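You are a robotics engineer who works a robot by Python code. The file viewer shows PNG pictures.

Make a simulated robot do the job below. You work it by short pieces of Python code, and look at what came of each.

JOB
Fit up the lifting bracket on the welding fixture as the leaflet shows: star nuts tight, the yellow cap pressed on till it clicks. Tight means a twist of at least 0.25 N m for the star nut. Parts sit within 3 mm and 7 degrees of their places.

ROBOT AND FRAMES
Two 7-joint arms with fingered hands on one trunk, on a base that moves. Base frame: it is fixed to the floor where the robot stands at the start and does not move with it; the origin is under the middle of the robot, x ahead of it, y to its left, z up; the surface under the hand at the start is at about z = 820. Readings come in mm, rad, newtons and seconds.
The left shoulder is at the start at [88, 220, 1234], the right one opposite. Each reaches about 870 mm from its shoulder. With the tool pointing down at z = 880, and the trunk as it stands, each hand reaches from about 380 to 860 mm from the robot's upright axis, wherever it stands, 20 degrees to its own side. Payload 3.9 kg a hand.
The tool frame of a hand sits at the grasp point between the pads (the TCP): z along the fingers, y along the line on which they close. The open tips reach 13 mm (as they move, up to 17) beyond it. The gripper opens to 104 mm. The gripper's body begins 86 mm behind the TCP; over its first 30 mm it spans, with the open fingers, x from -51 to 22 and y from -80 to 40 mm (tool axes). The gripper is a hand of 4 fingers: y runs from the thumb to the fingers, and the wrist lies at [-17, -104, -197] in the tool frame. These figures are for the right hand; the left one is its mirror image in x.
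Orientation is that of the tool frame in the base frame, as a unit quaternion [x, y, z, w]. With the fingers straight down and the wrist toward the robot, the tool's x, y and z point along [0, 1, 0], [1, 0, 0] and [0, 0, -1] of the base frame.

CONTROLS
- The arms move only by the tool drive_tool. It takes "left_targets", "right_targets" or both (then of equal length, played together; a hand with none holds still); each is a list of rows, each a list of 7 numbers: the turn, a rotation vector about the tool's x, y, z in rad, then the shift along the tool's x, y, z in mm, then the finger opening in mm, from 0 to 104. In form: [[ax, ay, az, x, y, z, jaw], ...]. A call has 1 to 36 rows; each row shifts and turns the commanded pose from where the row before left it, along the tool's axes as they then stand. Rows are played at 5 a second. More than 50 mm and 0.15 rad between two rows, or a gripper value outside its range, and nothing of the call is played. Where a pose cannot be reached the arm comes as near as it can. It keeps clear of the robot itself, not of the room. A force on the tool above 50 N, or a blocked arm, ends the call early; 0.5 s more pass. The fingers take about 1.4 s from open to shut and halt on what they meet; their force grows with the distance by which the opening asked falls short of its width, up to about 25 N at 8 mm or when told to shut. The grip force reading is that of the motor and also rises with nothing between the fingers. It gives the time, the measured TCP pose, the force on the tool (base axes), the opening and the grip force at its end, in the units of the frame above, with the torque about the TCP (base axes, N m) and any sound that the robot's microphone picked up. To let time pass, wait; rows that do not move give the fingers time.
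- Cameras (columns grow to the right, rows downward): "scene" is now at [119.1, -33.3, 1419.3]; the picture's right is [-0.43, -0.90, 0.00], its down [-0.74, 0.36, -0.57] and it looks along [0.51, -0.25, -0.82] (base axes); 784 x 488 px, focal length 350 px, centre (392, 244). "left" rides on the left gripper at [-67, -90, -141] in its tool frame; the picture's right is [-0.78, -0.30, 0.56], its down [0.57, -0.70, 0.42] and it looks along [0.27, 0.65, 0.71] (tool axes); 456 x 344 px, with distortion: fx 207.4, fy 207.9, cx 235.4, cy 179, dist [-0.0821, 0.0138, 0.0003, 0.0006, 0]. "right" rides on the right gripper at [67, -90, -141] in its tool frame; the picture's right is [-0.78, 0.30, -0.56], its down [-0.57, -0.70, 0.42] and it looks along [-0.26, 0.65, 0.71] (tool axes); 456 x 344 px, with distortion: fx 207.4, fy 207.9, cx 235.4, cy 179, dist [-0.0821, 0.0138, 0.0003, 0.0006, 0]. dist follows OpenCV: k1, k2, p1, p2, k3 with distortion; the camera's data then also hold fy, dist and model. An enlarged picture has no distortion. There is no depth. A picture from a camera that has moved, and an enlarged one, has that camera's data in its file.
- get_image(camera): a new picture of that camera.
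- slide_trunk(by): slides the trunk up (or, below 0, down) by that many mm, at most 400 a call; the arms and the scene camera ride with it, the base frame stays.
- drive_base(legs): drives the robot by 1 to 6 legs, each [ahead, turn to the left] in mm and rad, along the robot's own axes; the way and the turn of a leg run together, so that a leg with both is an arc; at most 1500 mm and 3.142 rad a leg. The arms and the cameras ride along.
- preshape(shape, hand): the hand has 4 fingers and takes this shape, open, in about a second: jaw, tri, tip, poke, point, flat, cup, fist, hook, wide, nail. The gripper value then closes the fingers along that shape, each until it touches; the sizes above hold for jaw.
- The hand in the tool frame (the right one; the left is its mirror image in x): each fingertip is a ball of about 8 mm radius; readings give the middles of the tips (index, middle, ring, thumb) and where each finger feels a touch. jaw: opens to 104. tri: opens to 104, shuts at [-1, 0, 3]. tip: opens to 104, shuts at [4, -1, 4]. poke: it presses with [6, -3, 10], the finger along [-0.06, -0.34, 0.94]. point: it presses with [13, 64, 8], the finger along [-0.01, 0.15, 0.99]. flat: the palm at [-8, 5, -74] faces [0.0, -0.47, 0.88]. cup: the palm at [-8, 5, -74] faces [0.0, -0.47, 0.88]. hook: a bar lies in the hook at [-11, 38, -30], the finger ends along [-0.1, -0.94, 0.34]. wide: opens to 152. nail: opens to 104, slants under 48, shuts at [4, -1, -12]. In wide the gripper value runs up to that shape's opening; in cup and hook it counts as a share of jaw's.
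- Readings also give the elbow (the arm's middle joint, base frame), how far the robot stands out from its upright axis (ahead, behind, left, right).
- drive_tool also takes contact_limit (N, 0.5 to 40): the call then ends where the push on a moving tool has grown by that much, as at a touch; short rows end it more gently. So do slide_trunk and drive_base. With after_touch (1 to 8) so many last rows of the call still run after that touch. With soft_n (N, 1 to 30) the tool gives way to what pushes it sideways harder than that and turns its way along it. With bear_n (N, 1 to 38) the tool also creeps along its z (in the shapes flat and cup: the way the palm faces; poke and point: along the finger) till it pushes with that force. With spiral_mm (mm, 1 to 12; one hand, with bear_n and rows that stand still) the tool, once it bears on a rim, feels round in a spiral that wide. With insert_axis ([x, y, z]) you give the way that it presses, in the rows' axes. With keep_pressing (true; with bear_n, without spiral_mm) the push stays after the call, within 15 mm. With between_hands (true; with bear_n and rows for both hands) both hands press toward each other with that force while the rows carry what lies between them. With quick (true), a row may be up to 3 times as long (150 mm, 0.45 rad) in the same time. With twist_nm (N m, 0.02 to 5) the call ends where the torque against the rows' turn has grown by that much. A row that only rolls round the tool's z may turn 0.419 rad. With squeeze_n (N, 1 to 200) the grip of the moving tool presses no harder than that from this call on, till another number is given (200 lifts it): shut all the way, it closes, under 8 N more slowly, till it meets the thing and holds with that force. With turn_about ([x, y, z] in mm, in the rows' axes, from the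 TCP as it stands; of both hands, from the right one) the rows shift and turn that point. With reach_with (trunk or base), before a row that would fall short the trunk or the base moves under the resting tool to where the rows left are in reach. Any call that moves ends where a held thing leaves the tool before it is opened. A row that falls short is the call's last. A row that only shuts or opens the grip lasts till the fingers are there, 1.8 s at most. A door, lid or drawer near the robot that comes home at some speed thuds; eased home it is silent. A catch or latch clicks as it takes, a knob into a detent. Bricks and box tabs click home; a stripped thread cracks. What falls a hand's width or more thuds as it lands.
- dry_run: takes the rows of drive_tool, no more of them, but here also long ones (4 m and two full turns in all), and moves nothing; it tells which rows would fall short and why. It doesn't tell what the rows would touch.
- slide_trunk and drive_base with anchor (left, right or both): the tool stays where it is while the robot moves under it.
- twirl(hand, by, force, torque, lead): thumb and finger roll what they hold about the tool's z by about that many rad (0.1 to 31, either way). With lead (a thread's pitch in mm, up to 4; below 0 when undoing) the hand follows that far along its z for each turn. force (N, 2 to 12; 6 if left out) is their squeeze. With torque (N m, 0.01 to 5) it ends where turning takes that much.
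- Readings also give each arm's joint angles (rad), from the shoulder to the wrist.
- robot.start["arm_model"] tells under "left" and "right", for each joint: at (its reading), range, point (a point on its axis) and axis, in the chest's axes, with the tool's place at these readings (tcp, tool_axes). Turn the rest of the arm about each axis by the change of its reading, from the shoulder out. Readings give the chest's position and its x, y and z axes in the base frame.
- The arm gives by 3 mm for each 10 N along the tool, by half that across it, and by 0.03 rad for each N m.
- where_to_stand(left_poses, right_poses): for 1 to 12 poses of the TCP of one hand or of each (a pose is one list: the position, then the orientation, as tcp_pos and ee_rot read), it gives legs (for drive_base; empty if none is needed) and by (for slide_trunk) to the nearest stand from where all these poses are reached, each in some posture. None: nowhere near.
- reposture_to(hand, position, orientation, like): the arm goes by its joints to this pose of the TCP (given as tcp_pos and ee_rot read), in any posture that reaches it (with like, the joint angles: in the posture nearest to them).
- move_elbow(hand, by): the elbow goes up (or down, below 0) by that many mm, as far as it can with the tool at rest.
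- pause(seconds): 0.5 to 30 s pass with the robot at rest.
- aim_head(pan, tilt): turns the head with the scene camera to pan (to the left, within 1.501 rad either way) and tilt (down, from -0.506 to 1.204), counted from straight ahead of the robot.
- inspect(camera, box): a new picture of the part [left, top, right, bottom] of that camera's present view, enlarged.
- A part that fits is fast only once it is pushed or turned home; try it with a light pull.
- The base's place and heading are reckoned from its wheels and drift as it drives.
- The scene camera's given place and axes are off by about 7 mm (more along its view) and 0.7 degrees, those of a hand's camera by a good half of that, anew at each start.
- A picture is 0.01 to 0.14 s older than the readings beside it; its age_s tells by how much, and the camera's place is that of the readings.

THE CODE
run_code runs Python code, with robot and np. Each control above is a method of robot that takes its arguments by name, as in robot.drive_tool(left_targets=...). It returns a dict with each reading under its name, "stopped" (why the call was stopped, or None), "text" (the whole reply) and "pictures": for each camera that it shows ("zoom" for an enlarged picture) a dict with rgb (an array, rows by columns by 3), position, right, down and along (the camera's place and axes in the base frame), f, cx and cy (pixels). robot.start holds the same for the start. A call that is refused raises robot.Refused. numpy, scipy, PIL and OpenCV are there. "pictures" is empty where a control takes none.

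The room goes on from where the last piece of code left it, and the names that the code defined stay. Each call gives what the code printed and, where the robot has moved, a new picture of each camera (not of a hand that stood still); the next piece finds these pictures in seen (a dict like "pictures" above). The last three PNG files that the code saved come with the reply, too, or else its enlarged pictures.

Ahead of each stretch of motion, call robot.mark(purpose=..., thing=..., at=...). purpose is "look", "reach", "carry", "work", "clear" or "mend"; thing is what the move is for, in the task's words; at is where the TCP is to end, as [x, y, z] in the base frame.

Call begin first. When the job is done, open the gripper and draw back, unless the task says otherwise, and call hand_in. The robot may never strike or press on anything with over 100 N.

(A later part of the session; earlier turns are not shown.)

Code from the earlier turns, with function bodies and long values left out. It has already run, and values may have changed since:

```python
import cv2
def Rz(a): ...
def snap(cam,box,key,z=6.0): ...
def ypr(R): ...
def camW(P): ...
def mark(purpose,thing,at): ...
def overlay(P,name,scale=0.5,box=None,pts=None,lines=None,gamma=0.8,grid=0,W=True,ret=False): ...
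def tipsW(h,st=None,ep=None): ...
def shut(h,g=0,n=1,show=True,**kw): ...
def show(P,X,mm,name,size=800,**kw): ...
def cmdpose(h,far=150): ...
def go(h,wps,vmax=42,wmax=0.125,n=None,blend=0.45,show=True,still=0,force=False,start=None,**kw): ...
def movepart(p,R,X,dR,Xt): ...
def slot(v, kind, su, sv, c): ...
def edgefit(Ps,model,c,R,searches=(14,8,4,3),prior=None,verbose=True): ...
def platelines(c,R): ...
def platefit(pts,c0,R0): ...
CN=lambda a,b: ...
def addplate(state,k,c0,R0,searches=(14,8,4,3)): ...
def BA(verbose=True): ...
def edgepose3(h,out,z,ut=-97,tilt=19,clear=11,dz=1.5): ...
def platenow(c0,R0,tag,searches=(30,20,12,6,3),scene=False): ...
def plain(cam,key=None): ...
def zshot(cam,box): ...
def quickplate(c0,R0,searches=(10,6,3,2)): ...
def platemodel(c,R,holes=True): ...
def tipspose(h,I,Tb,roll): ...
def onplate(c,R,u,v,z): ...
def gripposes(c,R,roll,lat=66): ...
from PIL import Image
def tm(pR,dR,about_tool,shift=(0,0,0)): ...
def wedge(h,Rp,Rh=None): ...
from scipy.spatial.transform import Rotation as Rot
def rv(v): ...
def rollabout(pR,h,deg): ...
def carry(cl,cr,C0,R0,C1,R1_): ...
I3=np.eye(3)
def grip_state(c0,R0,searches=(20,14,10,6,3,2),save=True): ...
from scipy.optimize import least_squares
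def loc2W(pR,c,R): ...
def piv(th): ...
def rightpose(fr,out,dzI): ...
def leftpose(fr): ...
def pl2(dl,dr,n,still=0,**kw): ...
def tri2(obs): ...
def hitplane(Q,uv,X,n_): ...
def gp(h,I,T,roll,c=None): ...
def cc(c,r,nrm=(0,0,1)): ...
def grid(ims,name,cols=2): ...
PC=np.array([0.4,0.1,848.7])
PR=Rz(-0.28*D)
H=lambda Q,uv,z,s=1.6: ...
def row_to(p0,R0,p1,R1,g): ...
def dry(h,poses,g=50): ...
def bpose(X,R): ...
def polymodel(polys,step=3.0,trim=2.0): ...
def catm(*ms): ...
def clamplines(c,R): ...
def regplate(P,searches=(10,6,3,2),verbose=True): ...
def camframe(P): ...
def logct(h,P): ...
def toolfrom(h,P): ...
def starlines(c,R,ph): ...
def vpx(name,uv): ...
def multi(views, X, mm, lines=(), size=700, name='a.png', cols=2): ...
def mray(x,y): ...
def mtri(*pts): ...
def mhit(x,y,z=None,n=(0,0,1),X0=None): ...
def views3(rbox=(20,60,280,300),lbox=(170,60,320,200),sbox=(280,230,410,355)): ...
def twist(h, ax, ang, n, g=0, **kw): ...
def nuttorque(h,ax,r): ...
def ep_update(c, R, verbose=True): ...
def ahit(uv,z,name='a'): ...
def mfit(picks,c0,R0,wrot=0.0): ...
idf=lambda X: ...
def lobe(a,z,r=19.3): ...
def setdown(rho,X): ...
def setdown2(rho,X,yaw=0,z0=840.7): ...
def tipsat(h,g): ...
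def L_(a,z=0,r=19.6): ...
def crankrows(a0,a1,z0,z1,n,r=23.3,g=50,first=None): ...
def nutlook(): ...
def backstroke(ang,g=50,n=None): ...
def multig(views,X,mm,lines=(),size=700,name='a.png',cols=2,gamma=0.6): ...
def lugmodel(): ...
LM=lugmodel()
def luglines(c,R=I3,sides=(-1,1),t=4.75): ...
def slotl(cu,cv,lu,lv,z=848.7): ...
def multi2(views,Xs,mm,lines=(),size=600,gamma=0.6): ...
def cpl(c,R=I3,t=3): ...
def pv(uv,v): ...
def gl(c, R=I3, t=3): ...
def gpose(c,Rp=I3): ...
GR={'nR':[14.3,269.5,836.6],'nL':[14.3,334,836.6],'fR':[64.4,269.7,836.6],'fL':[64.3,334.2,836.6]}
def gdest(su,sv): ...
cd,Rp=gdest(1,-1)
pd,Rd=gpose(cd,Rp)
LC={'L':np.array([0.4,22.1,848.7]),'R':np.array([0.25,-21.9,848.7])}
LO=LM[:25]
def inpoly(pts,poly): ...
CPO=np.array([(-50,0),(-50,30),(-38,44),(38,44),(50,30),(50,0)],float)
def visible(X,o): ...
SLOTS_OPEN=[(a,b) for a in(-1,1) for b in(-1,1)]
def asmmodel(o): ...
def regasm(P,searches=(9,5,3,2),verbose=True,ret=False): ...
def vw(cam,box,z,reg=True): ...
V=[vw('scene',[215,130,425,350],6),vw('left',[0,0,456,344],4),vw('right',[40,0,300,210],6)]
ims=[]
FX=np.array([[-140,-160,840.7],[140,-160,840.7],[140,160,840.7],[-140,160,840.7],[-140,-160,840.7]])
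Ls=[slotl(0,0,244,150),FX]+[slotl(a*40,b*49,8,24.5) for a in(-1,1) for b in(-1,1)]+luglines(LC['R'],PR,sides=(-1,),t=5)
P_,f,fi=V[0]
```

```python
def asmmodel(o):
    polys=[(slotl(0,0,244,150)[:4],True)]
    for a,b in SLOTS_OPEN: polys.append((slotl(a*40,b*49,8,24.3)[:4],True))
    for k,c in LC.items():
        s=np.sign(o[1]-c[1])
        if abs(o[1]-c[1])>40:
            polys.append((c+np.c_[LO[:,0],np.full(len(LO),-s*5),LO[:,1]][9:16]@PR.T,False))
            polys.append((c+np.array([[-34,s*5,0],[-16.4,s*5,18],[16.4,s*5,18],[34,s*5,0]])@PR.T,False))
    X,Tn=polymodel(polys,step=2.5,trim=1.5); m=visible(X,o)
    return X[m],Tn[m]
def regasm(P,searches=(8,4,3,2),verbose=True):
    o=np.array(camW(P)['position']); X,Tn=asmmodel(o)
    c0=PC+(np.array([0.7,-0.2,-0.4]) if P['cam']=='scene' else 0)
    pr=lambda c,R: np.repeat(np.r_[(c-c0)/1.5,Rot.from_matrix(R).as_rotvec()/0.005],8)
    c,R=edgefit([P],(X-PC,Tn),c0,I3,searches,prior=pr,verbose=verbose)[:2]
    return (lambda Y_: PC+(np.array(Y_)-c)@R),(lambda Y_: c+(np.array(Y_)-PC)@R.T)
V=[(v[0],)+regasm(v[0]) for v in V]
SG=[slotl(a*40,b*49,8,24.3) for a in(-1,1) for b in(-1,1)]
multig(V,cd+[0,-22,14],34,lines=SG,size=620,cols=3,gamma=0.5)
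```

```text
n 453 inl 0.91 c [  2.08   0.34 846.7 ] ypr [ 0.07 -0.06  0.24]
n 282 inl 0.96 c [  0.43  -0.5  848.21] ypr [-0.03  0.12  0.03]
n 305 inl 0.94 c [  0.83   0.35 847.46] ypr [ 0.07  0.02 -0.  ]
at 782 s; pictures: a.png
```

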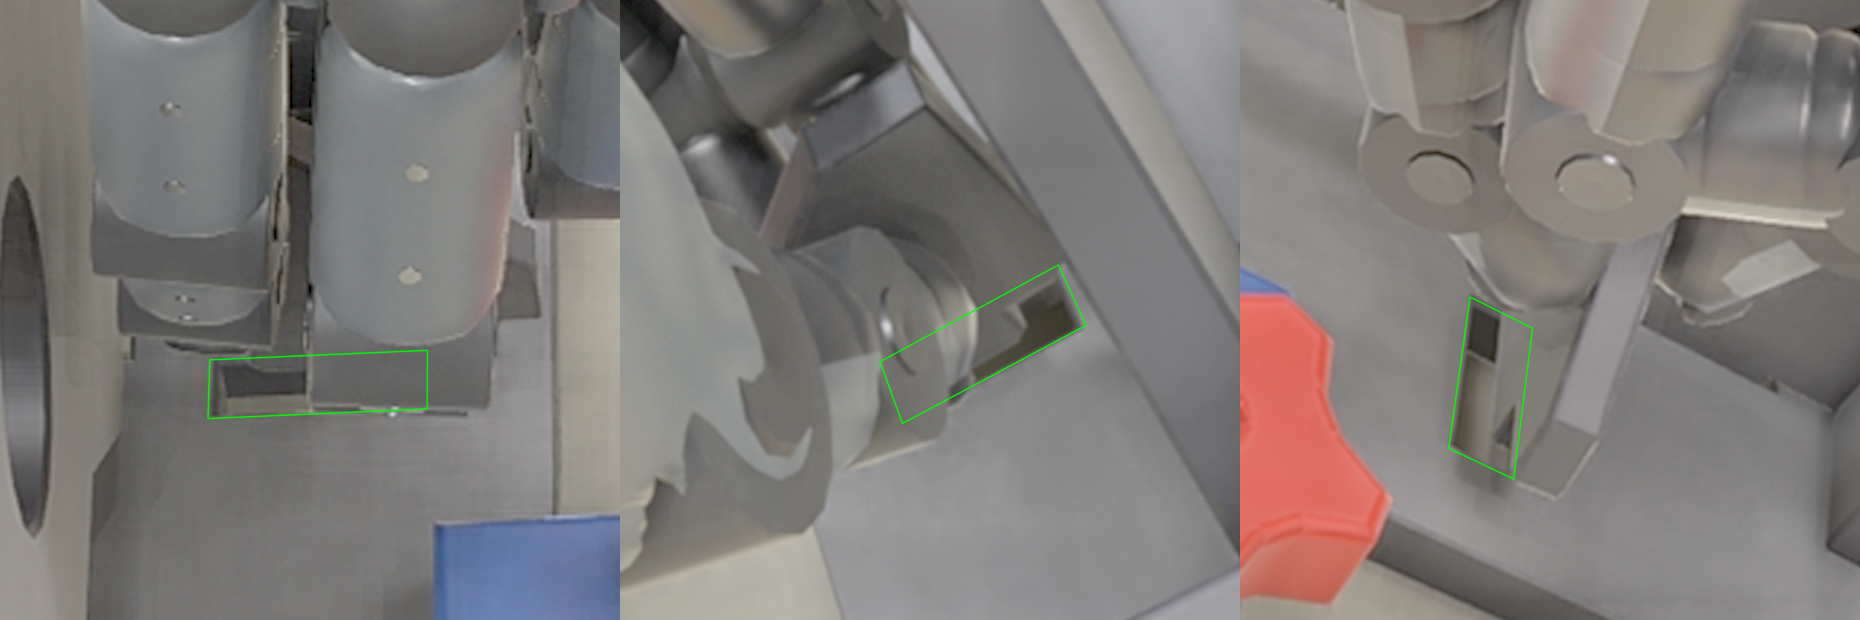

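```python
pk=[([-3,-42.5,0],(541,316)),([3,0,40],(925,108)),([3,-12,40],(815,170)),([-3,0,40],(905,62)),([-3,-12,40],(800,125)),([3,-10,0],(1015,303)),
([-3,-42.5,0],(1520,482)),([3,-42.5,0],(1556,498)),([-3,-42.5,10],(1557,423)),([3,-42.5,10],(1597,440)),([-3,-33,0],(1513,404)),([-3,-33,-6.5],(1492,445))]
cl,Rl=mfit(pk,cd+[0,-2.5,14],I3,wrot=3)
print(cd, mtri((541,316),(1520,482)), cl+Rl@[0,-21.5,-6.5])
p,R=cmdpose('left')[:2]; print(p,ypr(R),pd)
```

```text
fit [ 40.28 -31.53 861.93] [ 2.2  -1.95  1.71] res [0.81 0.22 0.61 0.47 0.23 0.64 1.02 0.7  0.6  0.77 0.8  0.28]
[ 40.27 -27.6  848.7 ] (array([ 39.63, -74.69, 860.83]), array([0.26, 0.26])) [ 41.34 -52.8  854.79]
[ 39.36 -48.84 886.56] [179.67  -7.9    0.02] [ 39.48 -45.84 872.35]
at 782 s; pictures: scene
```

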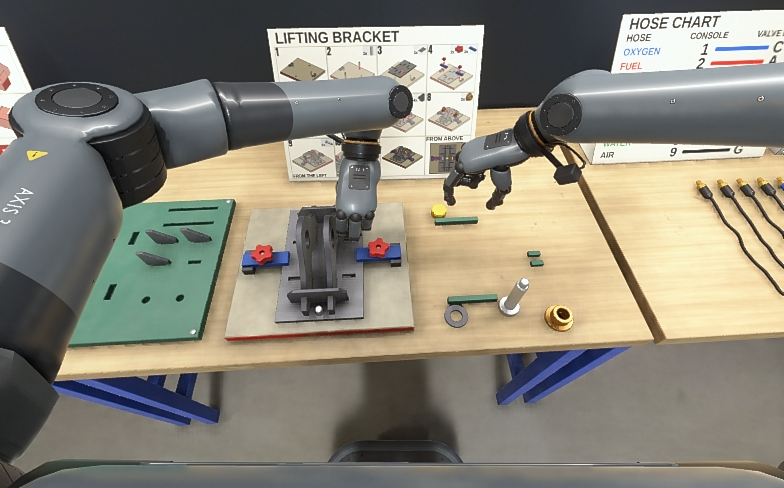

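```python
def gplace(cl,Rl,su,sv,frac=1.0,lim=4.5,extra=0.5):
    cd,Rp=gdest(su,sv); p,R=cmdpose('left')[:2]
    dR=rv(frac*Rot.from_matrix(Rp@Rl.T).as_rotvec())
    tab=cl+Rl@[0,-21.5,-6.5]; tgt=cd+Rp@[0,-21.6,0]; tgt[2]=851.2
    p1,R1=movepart(p,R,tab,dR,tgt); dz=851.2-(848.7-6.5)+extra
    mark('carry','gusset',p1-[0,0,dz])
    r=go('left',[(p1,R1,0),(p1-[0,0,dz],R1,0)],vmax=2.5,wmax=0.03,n=8,contact_limit=lim,blend=0.25)
    print('down',cmdpose('left')[0]-p1,'of',dz); return r
r=gplace(cl,Rl,1,-1,0.7)
V=[vw('scene',[215,130,425,350],6),vw('left',[0,0,456,344],4),vw('right',[40,0,300,210],6)]
multig(V,cd+[0,-22,14],34,lines=gl(cd,Rp),size=620,cols=3,gamma=0.5)
```

```text
t 784.4 stopped: None
left W [ 38.9  -45.34 873.8 ] yaw/tilt [177.78  -7.08  -1.37] F [-0.92  0.72 -0.2 ] T [-0.02  0.02  0.  ] gap 0.3 grip 7.7
   tips [[-6.6, 5.1, 3.4], [10.9, 4.8, 2.6], [30.9, -4.0, -63.9], [0.1, -7.4, 2.4]] q [1.393, 0.541, -1.508, 1.234, 2.061, -1.756, -2.143]
   >> left_touch: [[-6.8, 1.6, 2.5], [9.8, 1.0, 6.1], -, [0.1, -4.1, 2.2]]
   >> left joints allow a turn about the tool's z of: [1.222, -1.745]
   >> stops so far: 1, the hardest at 76 N
down [-0.02  0.53 -9.08] of 9.5
n 438 inl 0.94 c [  2.6    0.54 845.76] ypr [ 0.12 -0.33  0.15]
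n 276 inl 0.95 c [  1.29  -1.69 848.43] ypr [ 0.03  0.06 -0.02]
n 310 inl 0.92 c [  0.73   0.52 847.35] ypr [ 0.04 -0.03  0.01]
at 784 s; pictures: scene, left, a.png
```

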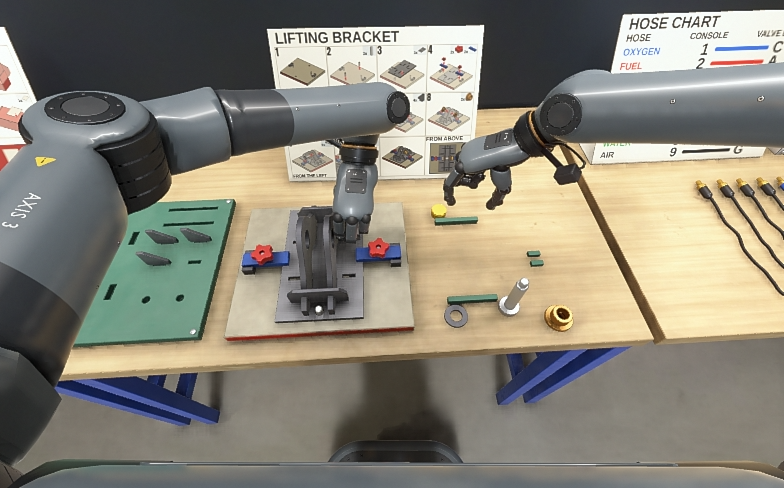

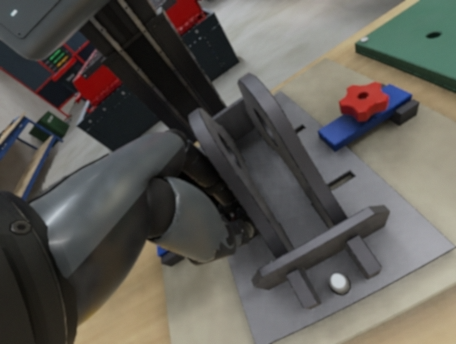

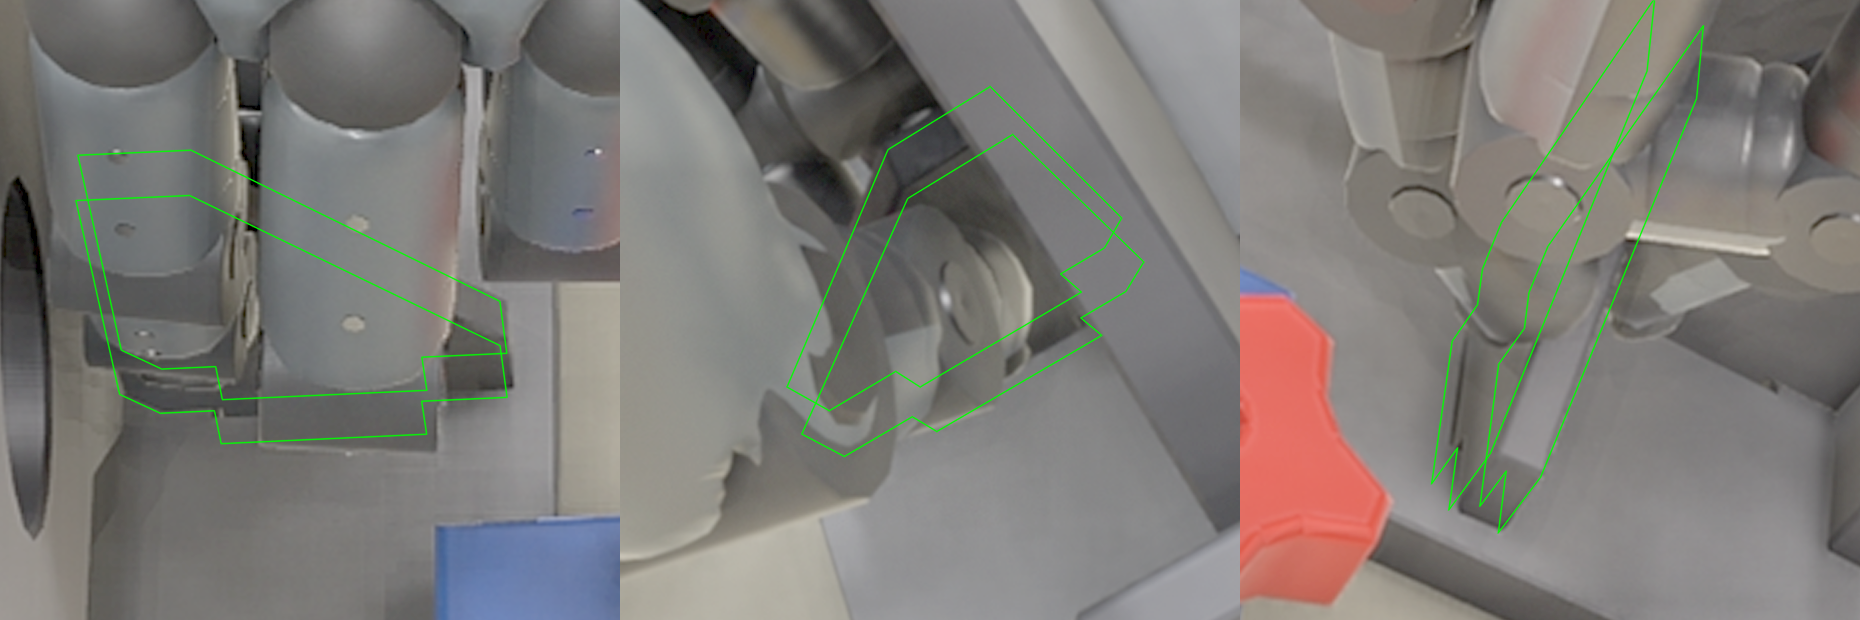

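```python
def release(h,thing,g=20):
    p,R=cmdpose(h)[:2]; mark('clear',thing,p+[0,0,40])
    r=shut(h,0,n=1,squeeze_n=2,show=False); assert not r['stopped'],r['stopped']
    r=shut(h,g,n=1,show=False); assert not r['stopped'],r['stopped']
    return p,R
p,R=release('left','gusset')
pg,Rg=gpose(GR['nL'])
mark('reach','gusset',pg)
r=go('left',[(p+[0,-8,45],R,20),(np.array([38,-50,985.]),Rg,20),(np.array([30,70,985.]),Rg,20),(pg+[0,-22,75],Rg,20),(pg+[0,-3,36],Rg,20),(pg,Rg,20)],vmax=42,still=1)
T=tipsW('left')
V=[vw('scene',[100,130,425,350],6),vw('left',[0,0,456,344],4,False),vw('right',[40,0,300,210],6)]
multig([V[0],V[1]],np.array(GR['nL'])+[0,-20,25],50,lines=[cc(T[i],8,(1,0,0)) for i in (0,1,3)]+gl(GR['nL']),size=600,cols=2,name='b.png')
multig([V[0],V[2]],cd+[0,-22,14],34,lines=gl(cd,Rp),size=600,cols=2,gamma=0.5)
```

```text
t 790.6 stopped: None
left W [ 12.9  315.27 858.3 ] yaw/tilt [-179.9    -8.01    0.09] F [-0.42 -1.13  0.4 ] T [-0.01  0.01  0.  ] gap 21.0 grip 0.1
   tips [[-7.9, 17.3, 4.1], [11.1, 18.3, 4.2], [30.1, -7.1, -54.5], [-0.2, -18.7, 2.4]] q [1.196, 1.262, -1.597, 1.456, 1.855, -1.714, -2.66]
   >> left joints allow a turn about the tool's z of: [0.524, -2.443]
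   >> stops so far: 1, the hardest at 76 N
n 476 inl 0.93 c [  1.98   0.43 846.87] ypr [ 0.08 -0.08  0.25]
n 309 inl 0.94 c [  0.83   0.62 847.4 ] ypr [ 0.05 -0.04  0.02]
at 791 s; pictures: scene, left, b.png, a.png
```

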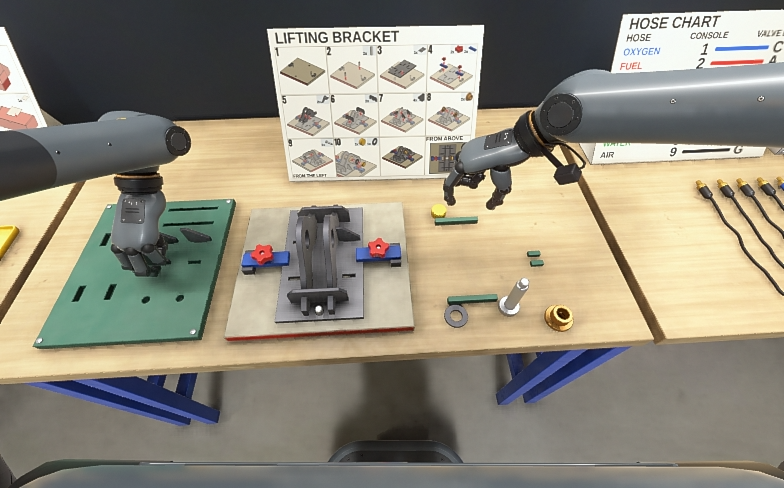

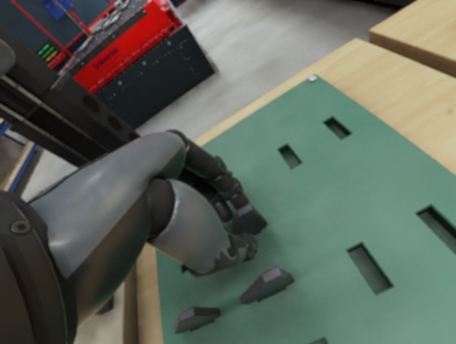

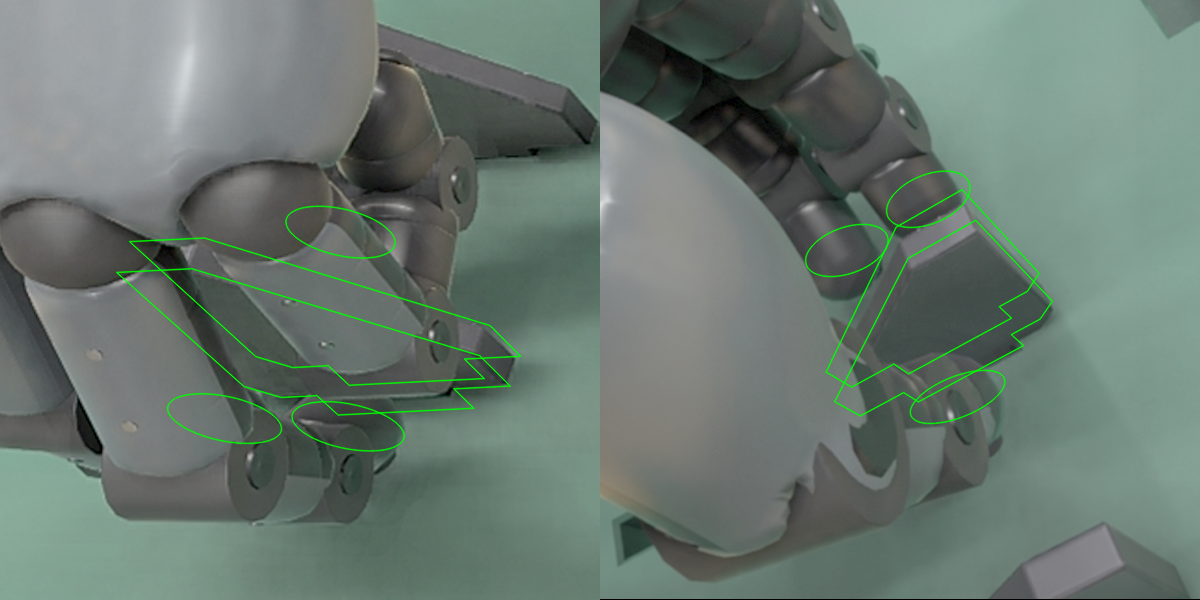

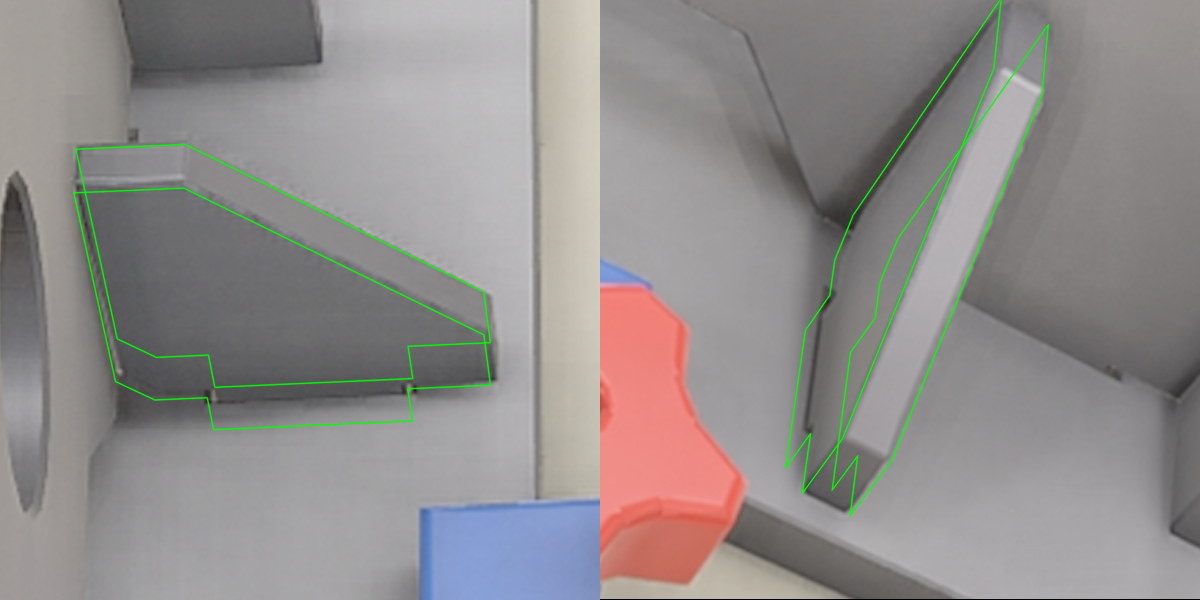

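```python
r=shut('left',0,n=5,squeeze_n=8)
assert r['left_grip_force']>4 and 'left_touch' in r
p,R=cmdpose('left')[:2]
cd,Rp=gdest(-1,-1); pd,Rd=gpose(cd,Rp); SLOTS_OPEN.remove((1,-1))
mark('carry','gusset',pd)
r=go('left',[(p+[0,0,16],R,0)],vmax=10,show=False)
assert 'left_touch' in r
ph=pd+[0,-2.0,14]
r=go('left',[(p+[-8,-15,70],R,0),(np.array([-75,70,962.]),Rd,0),(np.array([-72,-58,962.]),Rd,0),(ph+[0,-8,45],Rd,0),(ph,Rd,0)],vmax=36,still=1)
V=[vw('scene',[215,130,425,350],6),vw('left',[0,0,456,344],4),vw('right',[40,0,300,210],6)]
multig(V,cd+[0,-22,16],34,lines=SG,size=620,cols=3,gamma=0.5)
```

```text
t 792.7 stopped: None
left W [ 13.09 315.35 858.3 ] yaw/tilt [-179.9    -7.95    0.18] F [ 0.34 -0.62  0.2 ] T [ 0.02 -0.    0.  ] gap 0.1 grip 8.3
   tips [[-7.0, 8.0, 4.7], [9.9, 7.3, 4.4], [30.5, -6.9, -60.5], [0.0, -9.9, 2.8]] q [1.196, 1.262, -1.597, 1.454, 1.855, -1.716, -2.662]
   >> left_mean force: [0.02, 0.14, 0.39]
   >> left_touch: [[-7.5, 2.6, 4.0], [10.2, 0.8, 5.7], -, [1.5, -4.2, 2.9]]
   >> right_mean force: [-0.03, 0.16, 0.04]
   >> left joints allow a turn about the tool's z of: [0.524, -2.443]
   >> stops so far: 1, the hardest at 76 N
t 797.6 stopped: None
left W [-40.19 -47.19 885.  ] yaw/tilt [179.41  -7.98  -0.12] F [ 0.56  0.21 -1.1 ] T [ 0.    0.   -0.02] gap 0.2 grip 7.8
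   tips [[-8.1, 9.7, 4.3], [10.4, 5.0, 3.5], [29.1, -3.5, -63.2], [0.0, -11.2, 2.5]] q [1.405, 0.731, -1.522, 1.681, 2.096, -1.614, -1.887]
   >> left_touch: [[-8.4, 3.1, 4.5], [10.3, -0.3, 3.2], -, [0.8, -5.1, 3.0]]
   >> left joints allow a turn about the tool's z of: [1.571, -4.189]
   >> stops so far: 1, the hardest at 76 N
n 376 inl 0.93 c [  2.06   0.38 846.72] ypr [ 0.07 -0.06  0.23]
n 160 inl 0.91 c [  2.63  -0.45 848.61] ypr [-0.04  0.06  0.09]
n 257 inl 0.96 c [  0.78   0.35 847.57] ypr [ 0.01 -0.08  0.07]
at 798 s; pictures: scene, left, a.png
```

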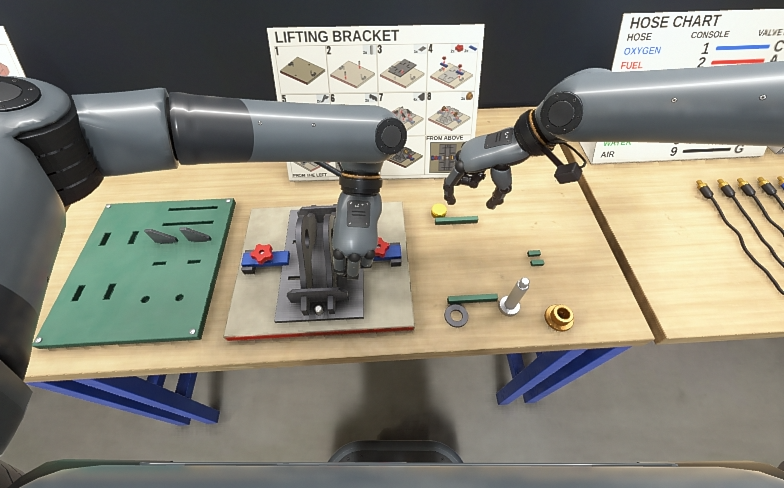

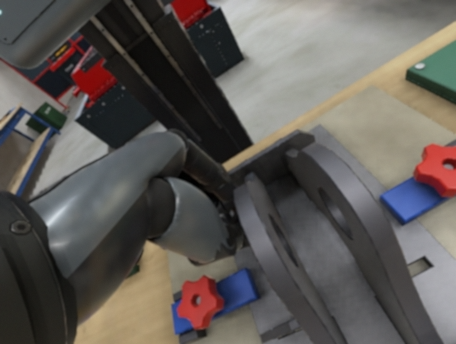

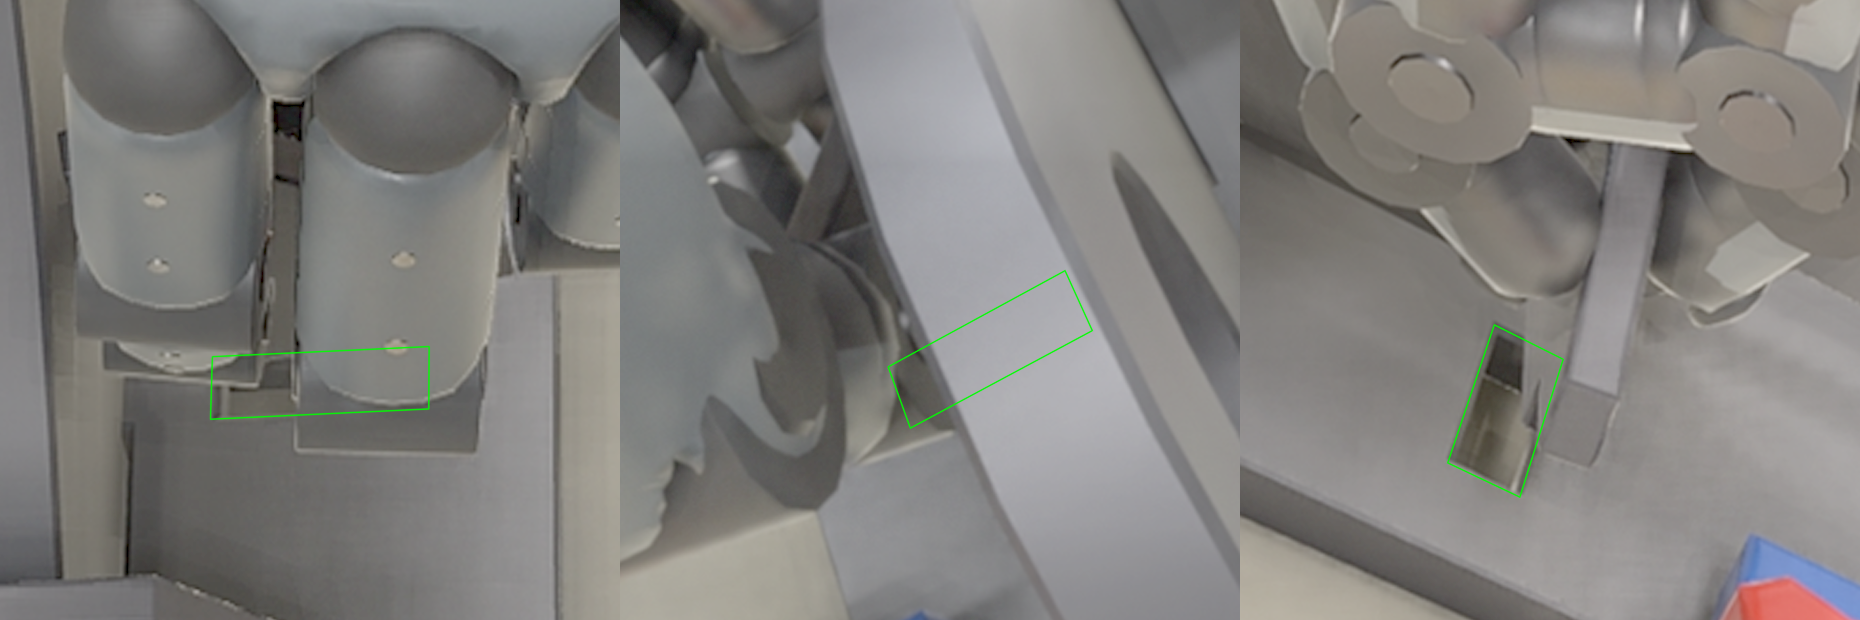

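```python
def handpose(h,v):
    pt,Rt=toolfrom(h,v[0]); f=v[1]; o=f(pt); return o,np.array([f(pt+Rt[:,i])-o for i in range(3)]).T
def mfitp(picks,c0,R0,prior,lines=()):
    rays=[(np.array(Xl,float),)+mray(*uv) for Xl,uv in picks]; lr=[(np.array(A,float),np.array(B,float))+mray(*uv) for A,B,uv in lines]
    def f(x):
        R=rv(x[3:])@R0; c=c0+x[:3]; out=[]
        for Xl,o,d in rays:
            e=c+R@Xl-o; out+=list(e-(e@d)*d)
        for A,B,o,d in lr:
            n=np.cross(R@(B-A),d); n/=np.linalg.norm(n); out.append((c+R@A-o)@n)
        return out+list(prior(c,R))
    s=least_squares(f,np.zeros(6)); R=rv(s.x[3:])@R0; k=3*len(rays)
    print('fit',c0+s.x[:3],Rot.from_matrix(R).as_euler('ZYX',degrees=True),'res',np.round(np.linalg.norm(s.fun[:k].reshape(-1,3),axis=1),2),np.round(s.fun[k:],2))
    return c0+s.x[:3],R
ph_,Rh=handpose('left',V[1]); print(ph_,ypr(Rh),cmdpose('left')[0])
g0,Rg0=gpose([0,0,0]); thl=g0+Rg0@[0,-0.7,3.0]   # grip centre in the gusset's frame
def gprior(c,R):
    e=(c+R@thl)-(ph_+Rh@[0,-0.7,3.0]); rr=Rot.from_matrix(R@(Rh@Rg0.T).T).as_rotvec()
    return [e[0]*0.2,e[1]*0.5,e[2]*0.6,rr[0]/0.06,rr[1]/0.15]
pk=[([-3,-42.5,0],(1542,450)),([3,-42.5,0],(1592,467)),([-3,-42.5,10],(1568,379)),([3,-42.5,10],(1619,398)),([-3,-33,0],(1540,380)),([-3,-33,-5.5],(1524,425))]
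ln=[([-3,-42.5,10],[-3,-12,40],(1606,147)),([3,-42.5,10],[3,-12,40],(1666,152)),([3,-42.5,10],[3,-12,40],(812,238)),([3,-42.5,10],[3,-12,40],(850,170)),([-3,-42.5,10],[-3,-12,40],(786,228)),([-3,-42.5,10],[-3,-12,40],(830,120))]
cl,Rl=mfitp(pk,cd+[0,-2,14],Rz(0.15),gprior,ln)
print(cl+Rl@[0,-21.5,-6.5])
multig(V,cd+[0,-22,25],40,lines=gl(cl,Rl),size=620,cols=3,gamma=0.5)
```

```text
[-40.   -47.31 885.99] [179.5   -7.91  -0.09] [-40.37 -47.47 885.87]
fit [-41.55 -28.37 863.8 ] [10.43 -2.47 -1.69] res [0.44 0.32 0.53 0.23 0.73 0.14] [ 0.07 -0.15 -1.07  0.14  0.03  0.66 -0.01  0.73  1.17 -0.4  -0.31]
[-37.38 -49.64 857.94]
at 798 s; pictures: scene, a.png
```

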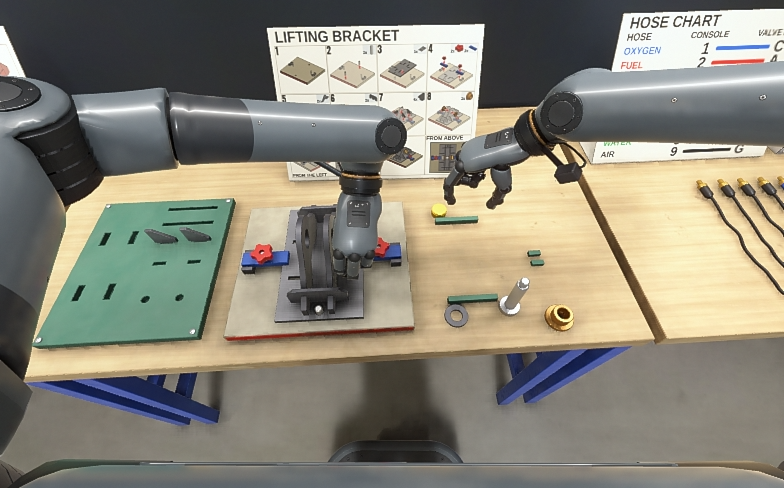

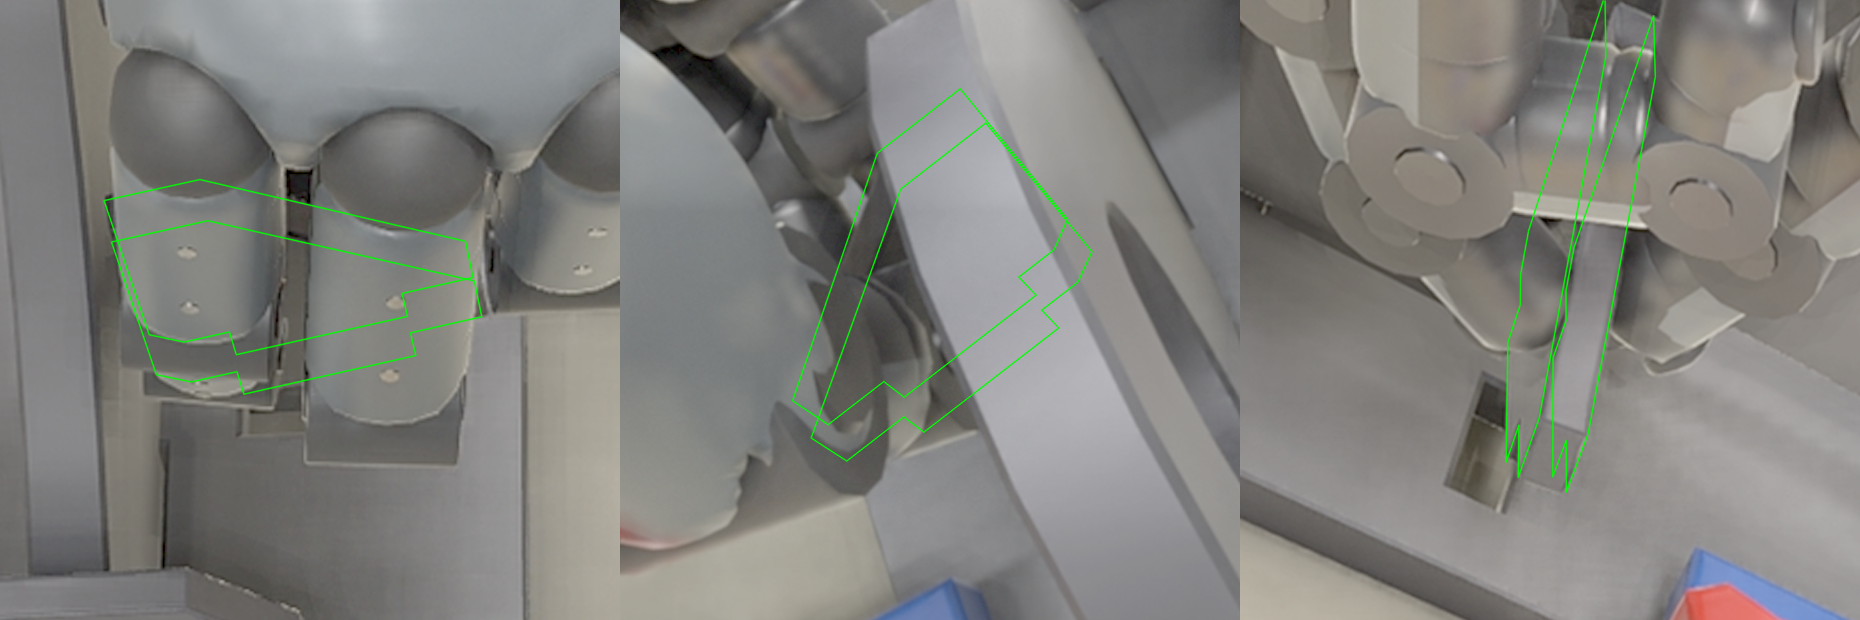

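```python
p,R=cmdpose('left')[:2]
dR=Rp@Rl.T; tab=cl+Rl@[0,-21.5,-6.5]; tgt=cd+Rp@[0,-22.0,0]; tgt[2]=851.5
p1,R1=movepart(p,R,tab,dR,tgt); print(p1,ypr(R1))
mark('carry','gusset',p1-[0,0,9.5])
r=go('left',[(p1,R1,0)],vmax=3,wmax=0.045,contact_limit=4)
V=[vw('scene',[215,130,425,350],6),vw('left',[0,0,456,344],4),vw('right',[40,0,300,210],6)]
multig(V,cd+[0,-22,16],34,lines=SG,size=620,cols=3,gamma=0.5)
```

```text
[-41.17 -47.35 879.58] [168.64  -9.3   -2.77]
t 799.4 stopped: None
left W [-42.38 -47.61 879.4 ] yaw/tilt [168.74  -9.09  -2.72] F [-0.17  0.15 -2.  ] T [ 0.02  0.01 -0.01] gap 0.1 grip 8.2
   tips [[-8.1, 9.7, 4.3], [11.2, 4.9, 4.2], [29.1, -3.5, -63.2], [0.0, -11.2, 2.5]] q [1.405, 0.656, -1.538, 1.635, 2.061, -1.714, -2.005]
   >> left_touch: [[-7.6, 2.4, 4.0], [9.6, 0.7, 3.9], -, [0.7, -4.7, 3.3]]
   >> left joints allow a turn about the tool's z of: [1.396, -4.538]
   >> stops so far: 1, the hardest at 76 N
n 374 inl 0.92 c [  2.03   0.44 846.68] ypr [ 0.07 -0.05  0.22]
n 124 inl 0.96 c [ -0.21  -0.41 847.98] ypr [ 0.    0.05 -0.04]
n 251 inl 0.96 c [  0.8    0.44 847.61] ypr [ 0.07 -0.01  0.02]
at 799 s; pictures: scene, left, a.png
```

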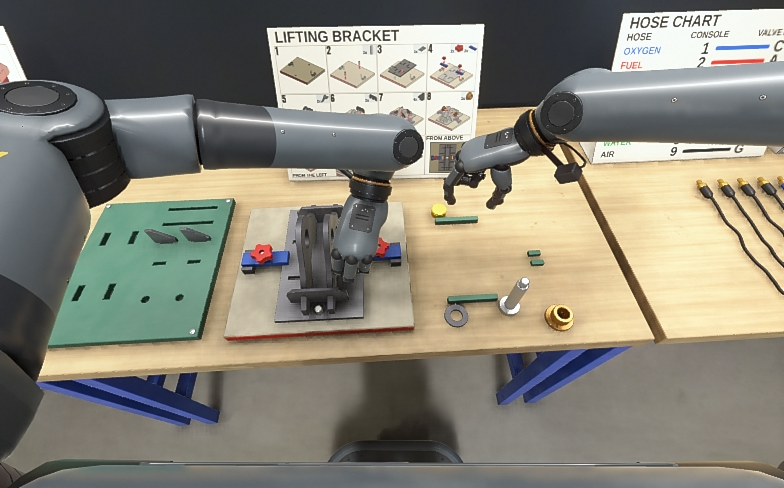

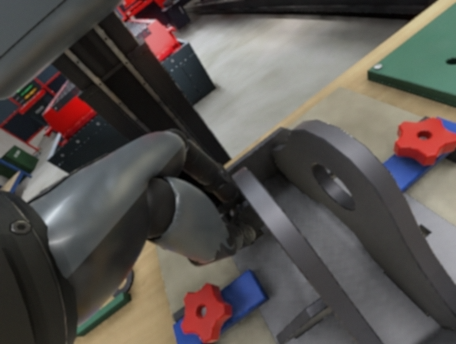

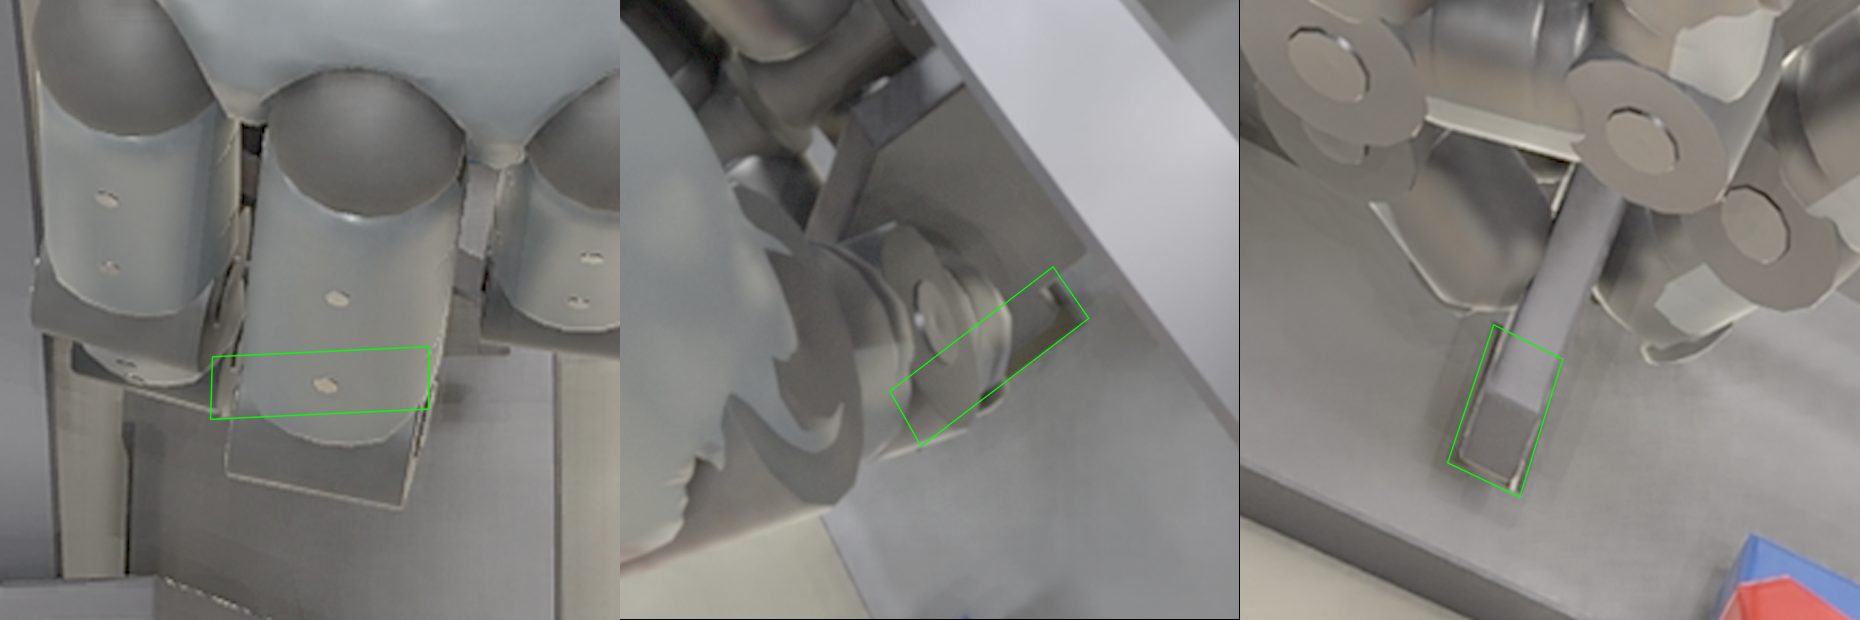

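```python
ph_,Rh=handpose('left',V[1])
pk=[([-3,-42.5,0],(1462,458)),([3,-42.5,0],(1514,482)),([-3,-42.5,10],(1488,391)),([3,-42.5,10],(1540,413)),([-3,-42.5,0],(510,352)),([3,-12,40],(878,146)),([-3,-12,40],(853,108)),([3,-10,0],(1042,289)),([3,-10,-5],(1066,317))]
ln=[([-3,-42.5,10],[-3,-12,40],(1574,170)),([3,-42.5,10],[3,-12,40],(1622,203)),([3,-42.5,10],[3,-12,40],(836,238)),([-3,-42.5,10],[-3,-12,40],(806,232)),([3,0,40],[3,-12,40],(962,84))]
cl,Rl=mfitp(pk,cd+[0,-1,9],I3,lambda c,R:[Rot.from_matrix(R).as_rotvec()[0]/0.06],ln)
print(cl+Rl@[0,-21.5,-6.5],cd+Rp@[0,-21.5,0])
```

```text
fit [-38.16 -28.16 858.9 ] [-3.07 -1.2  -0.31] res [0.21 0.31 0.31 0.5  0.39 0.18 0.66 0.81 0.68] [ 0.12 -0.58 -0.35  0.32  0.1  -0.1 ]
[-39.18 -49.68 852.52] [-39.84 -48.7  848.7 ]
at 799 s; pictures: none, as the robot has not moved
```

```python
r=gplace(cl,Rl,-1,-1,0.7)
V=[vw('scene',[215,130,425,350],6),vw('left',[0,0,456,344],4),vw('right',[40,0,300,210],6)]
multig(V,cd+[0,-22,14],34,lines=gl(cd,Rp),size=620,cols=3,gamma=0.5)
```

```text
t 801.9 stopped: None
left W [-42.18 -45.07 869.8 ] yaw/tilt [170.42  -9.39  -3.5 ] F [ 0.27 -0.43 -0.4 ] T [ 0.03  0.01 -0.01] gap 0.1 grip 7.9
   tips [[-7.8, 7.2, 3.8], [10.3, 2.9, 4.0], [29.1, -3.5, -63.2], [-1.4, -6.9, 2.3]] q [1.384, 0.644, -1.552, 1.602, 2.061, -1.7, -2.005]
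   >> left_touch: [[-8.0, 4.3, 2.8], [9.7, 0.4, 3.2], -, [0.4, -2.8, 2.5]]
   >> left joints allow a turn about the tool's z of: [1.396, -4.538]
   >> stops so far: 1, the hardest at 76 N
down [-0.19 -0.03 -9.66] of 9.5
n 378 inl 0.91 c [  2.06   0.45 846.7 ] ypr [ 0.06 -0.05  0.21]
n 119 inl 0.97 c [  0.97  -0.15 847.15] ypr [-0.04  0.12 -0.09]
n 252 inl 0.96 c [  0.81   0.45 847.55] ypr [ 0.04 -0.04  0.02]
at 802 s; pictures: scene, left, a.png
```

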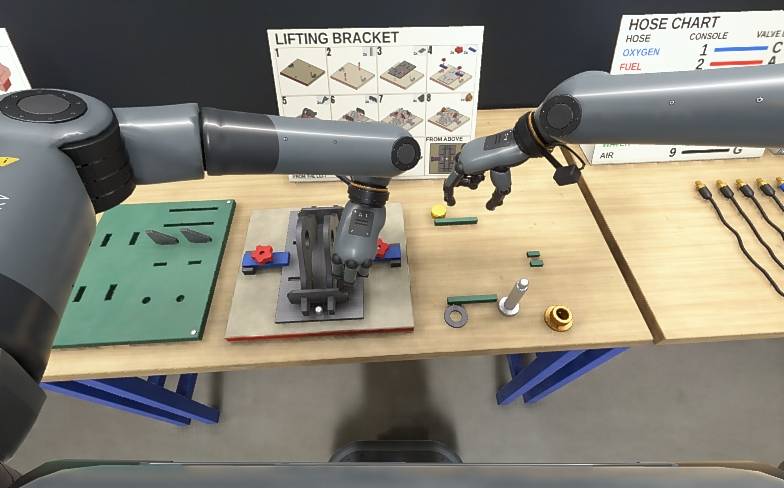

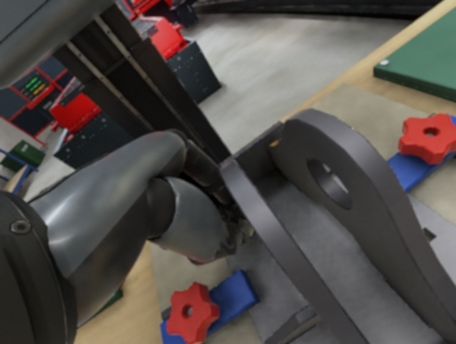

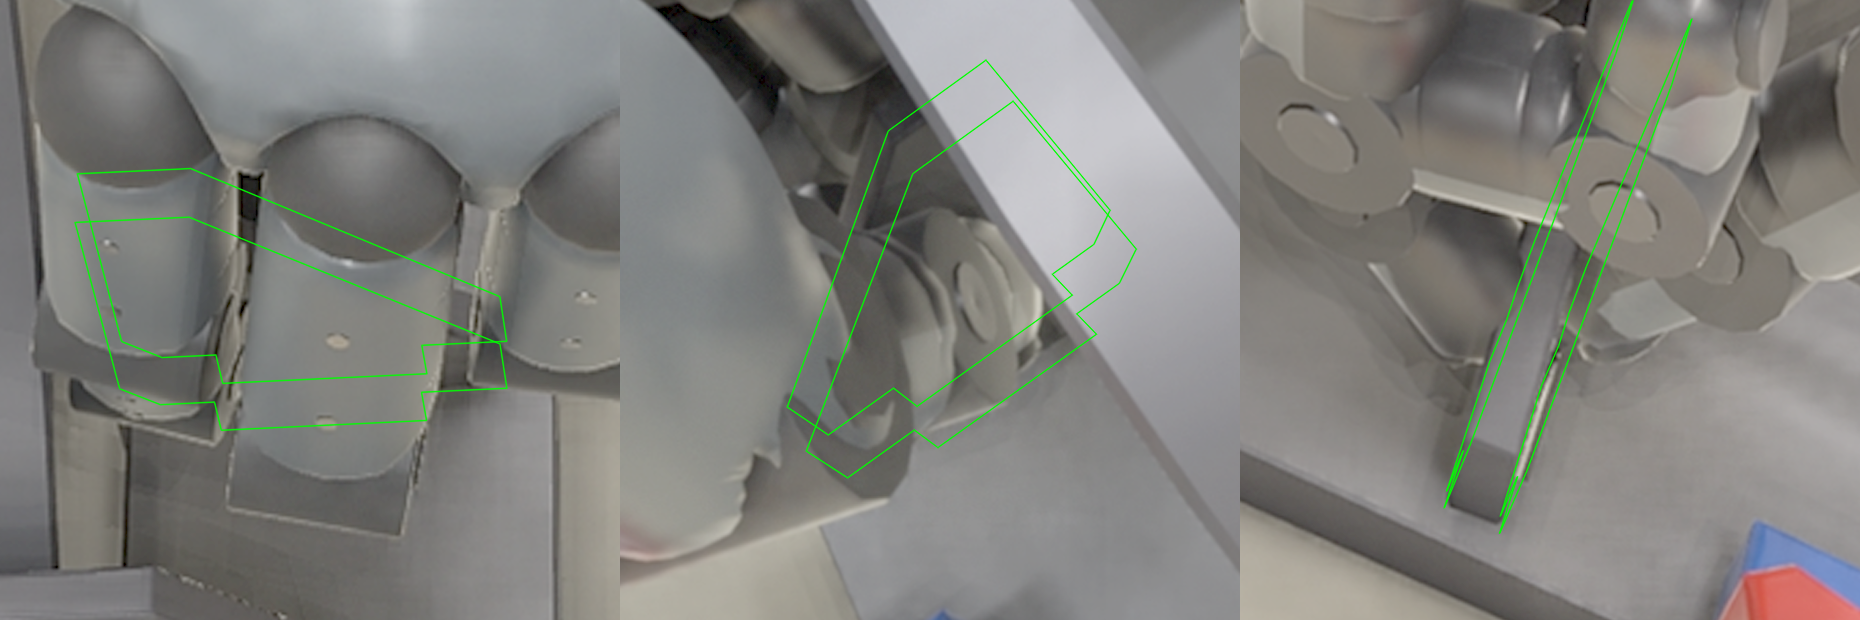

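```python
multig(V[1:],cd+[0,-22,20],26,lines=[],size=850,cols=2,gamma=0.45)
```

```text
at 802 s; pictures: a.png
```

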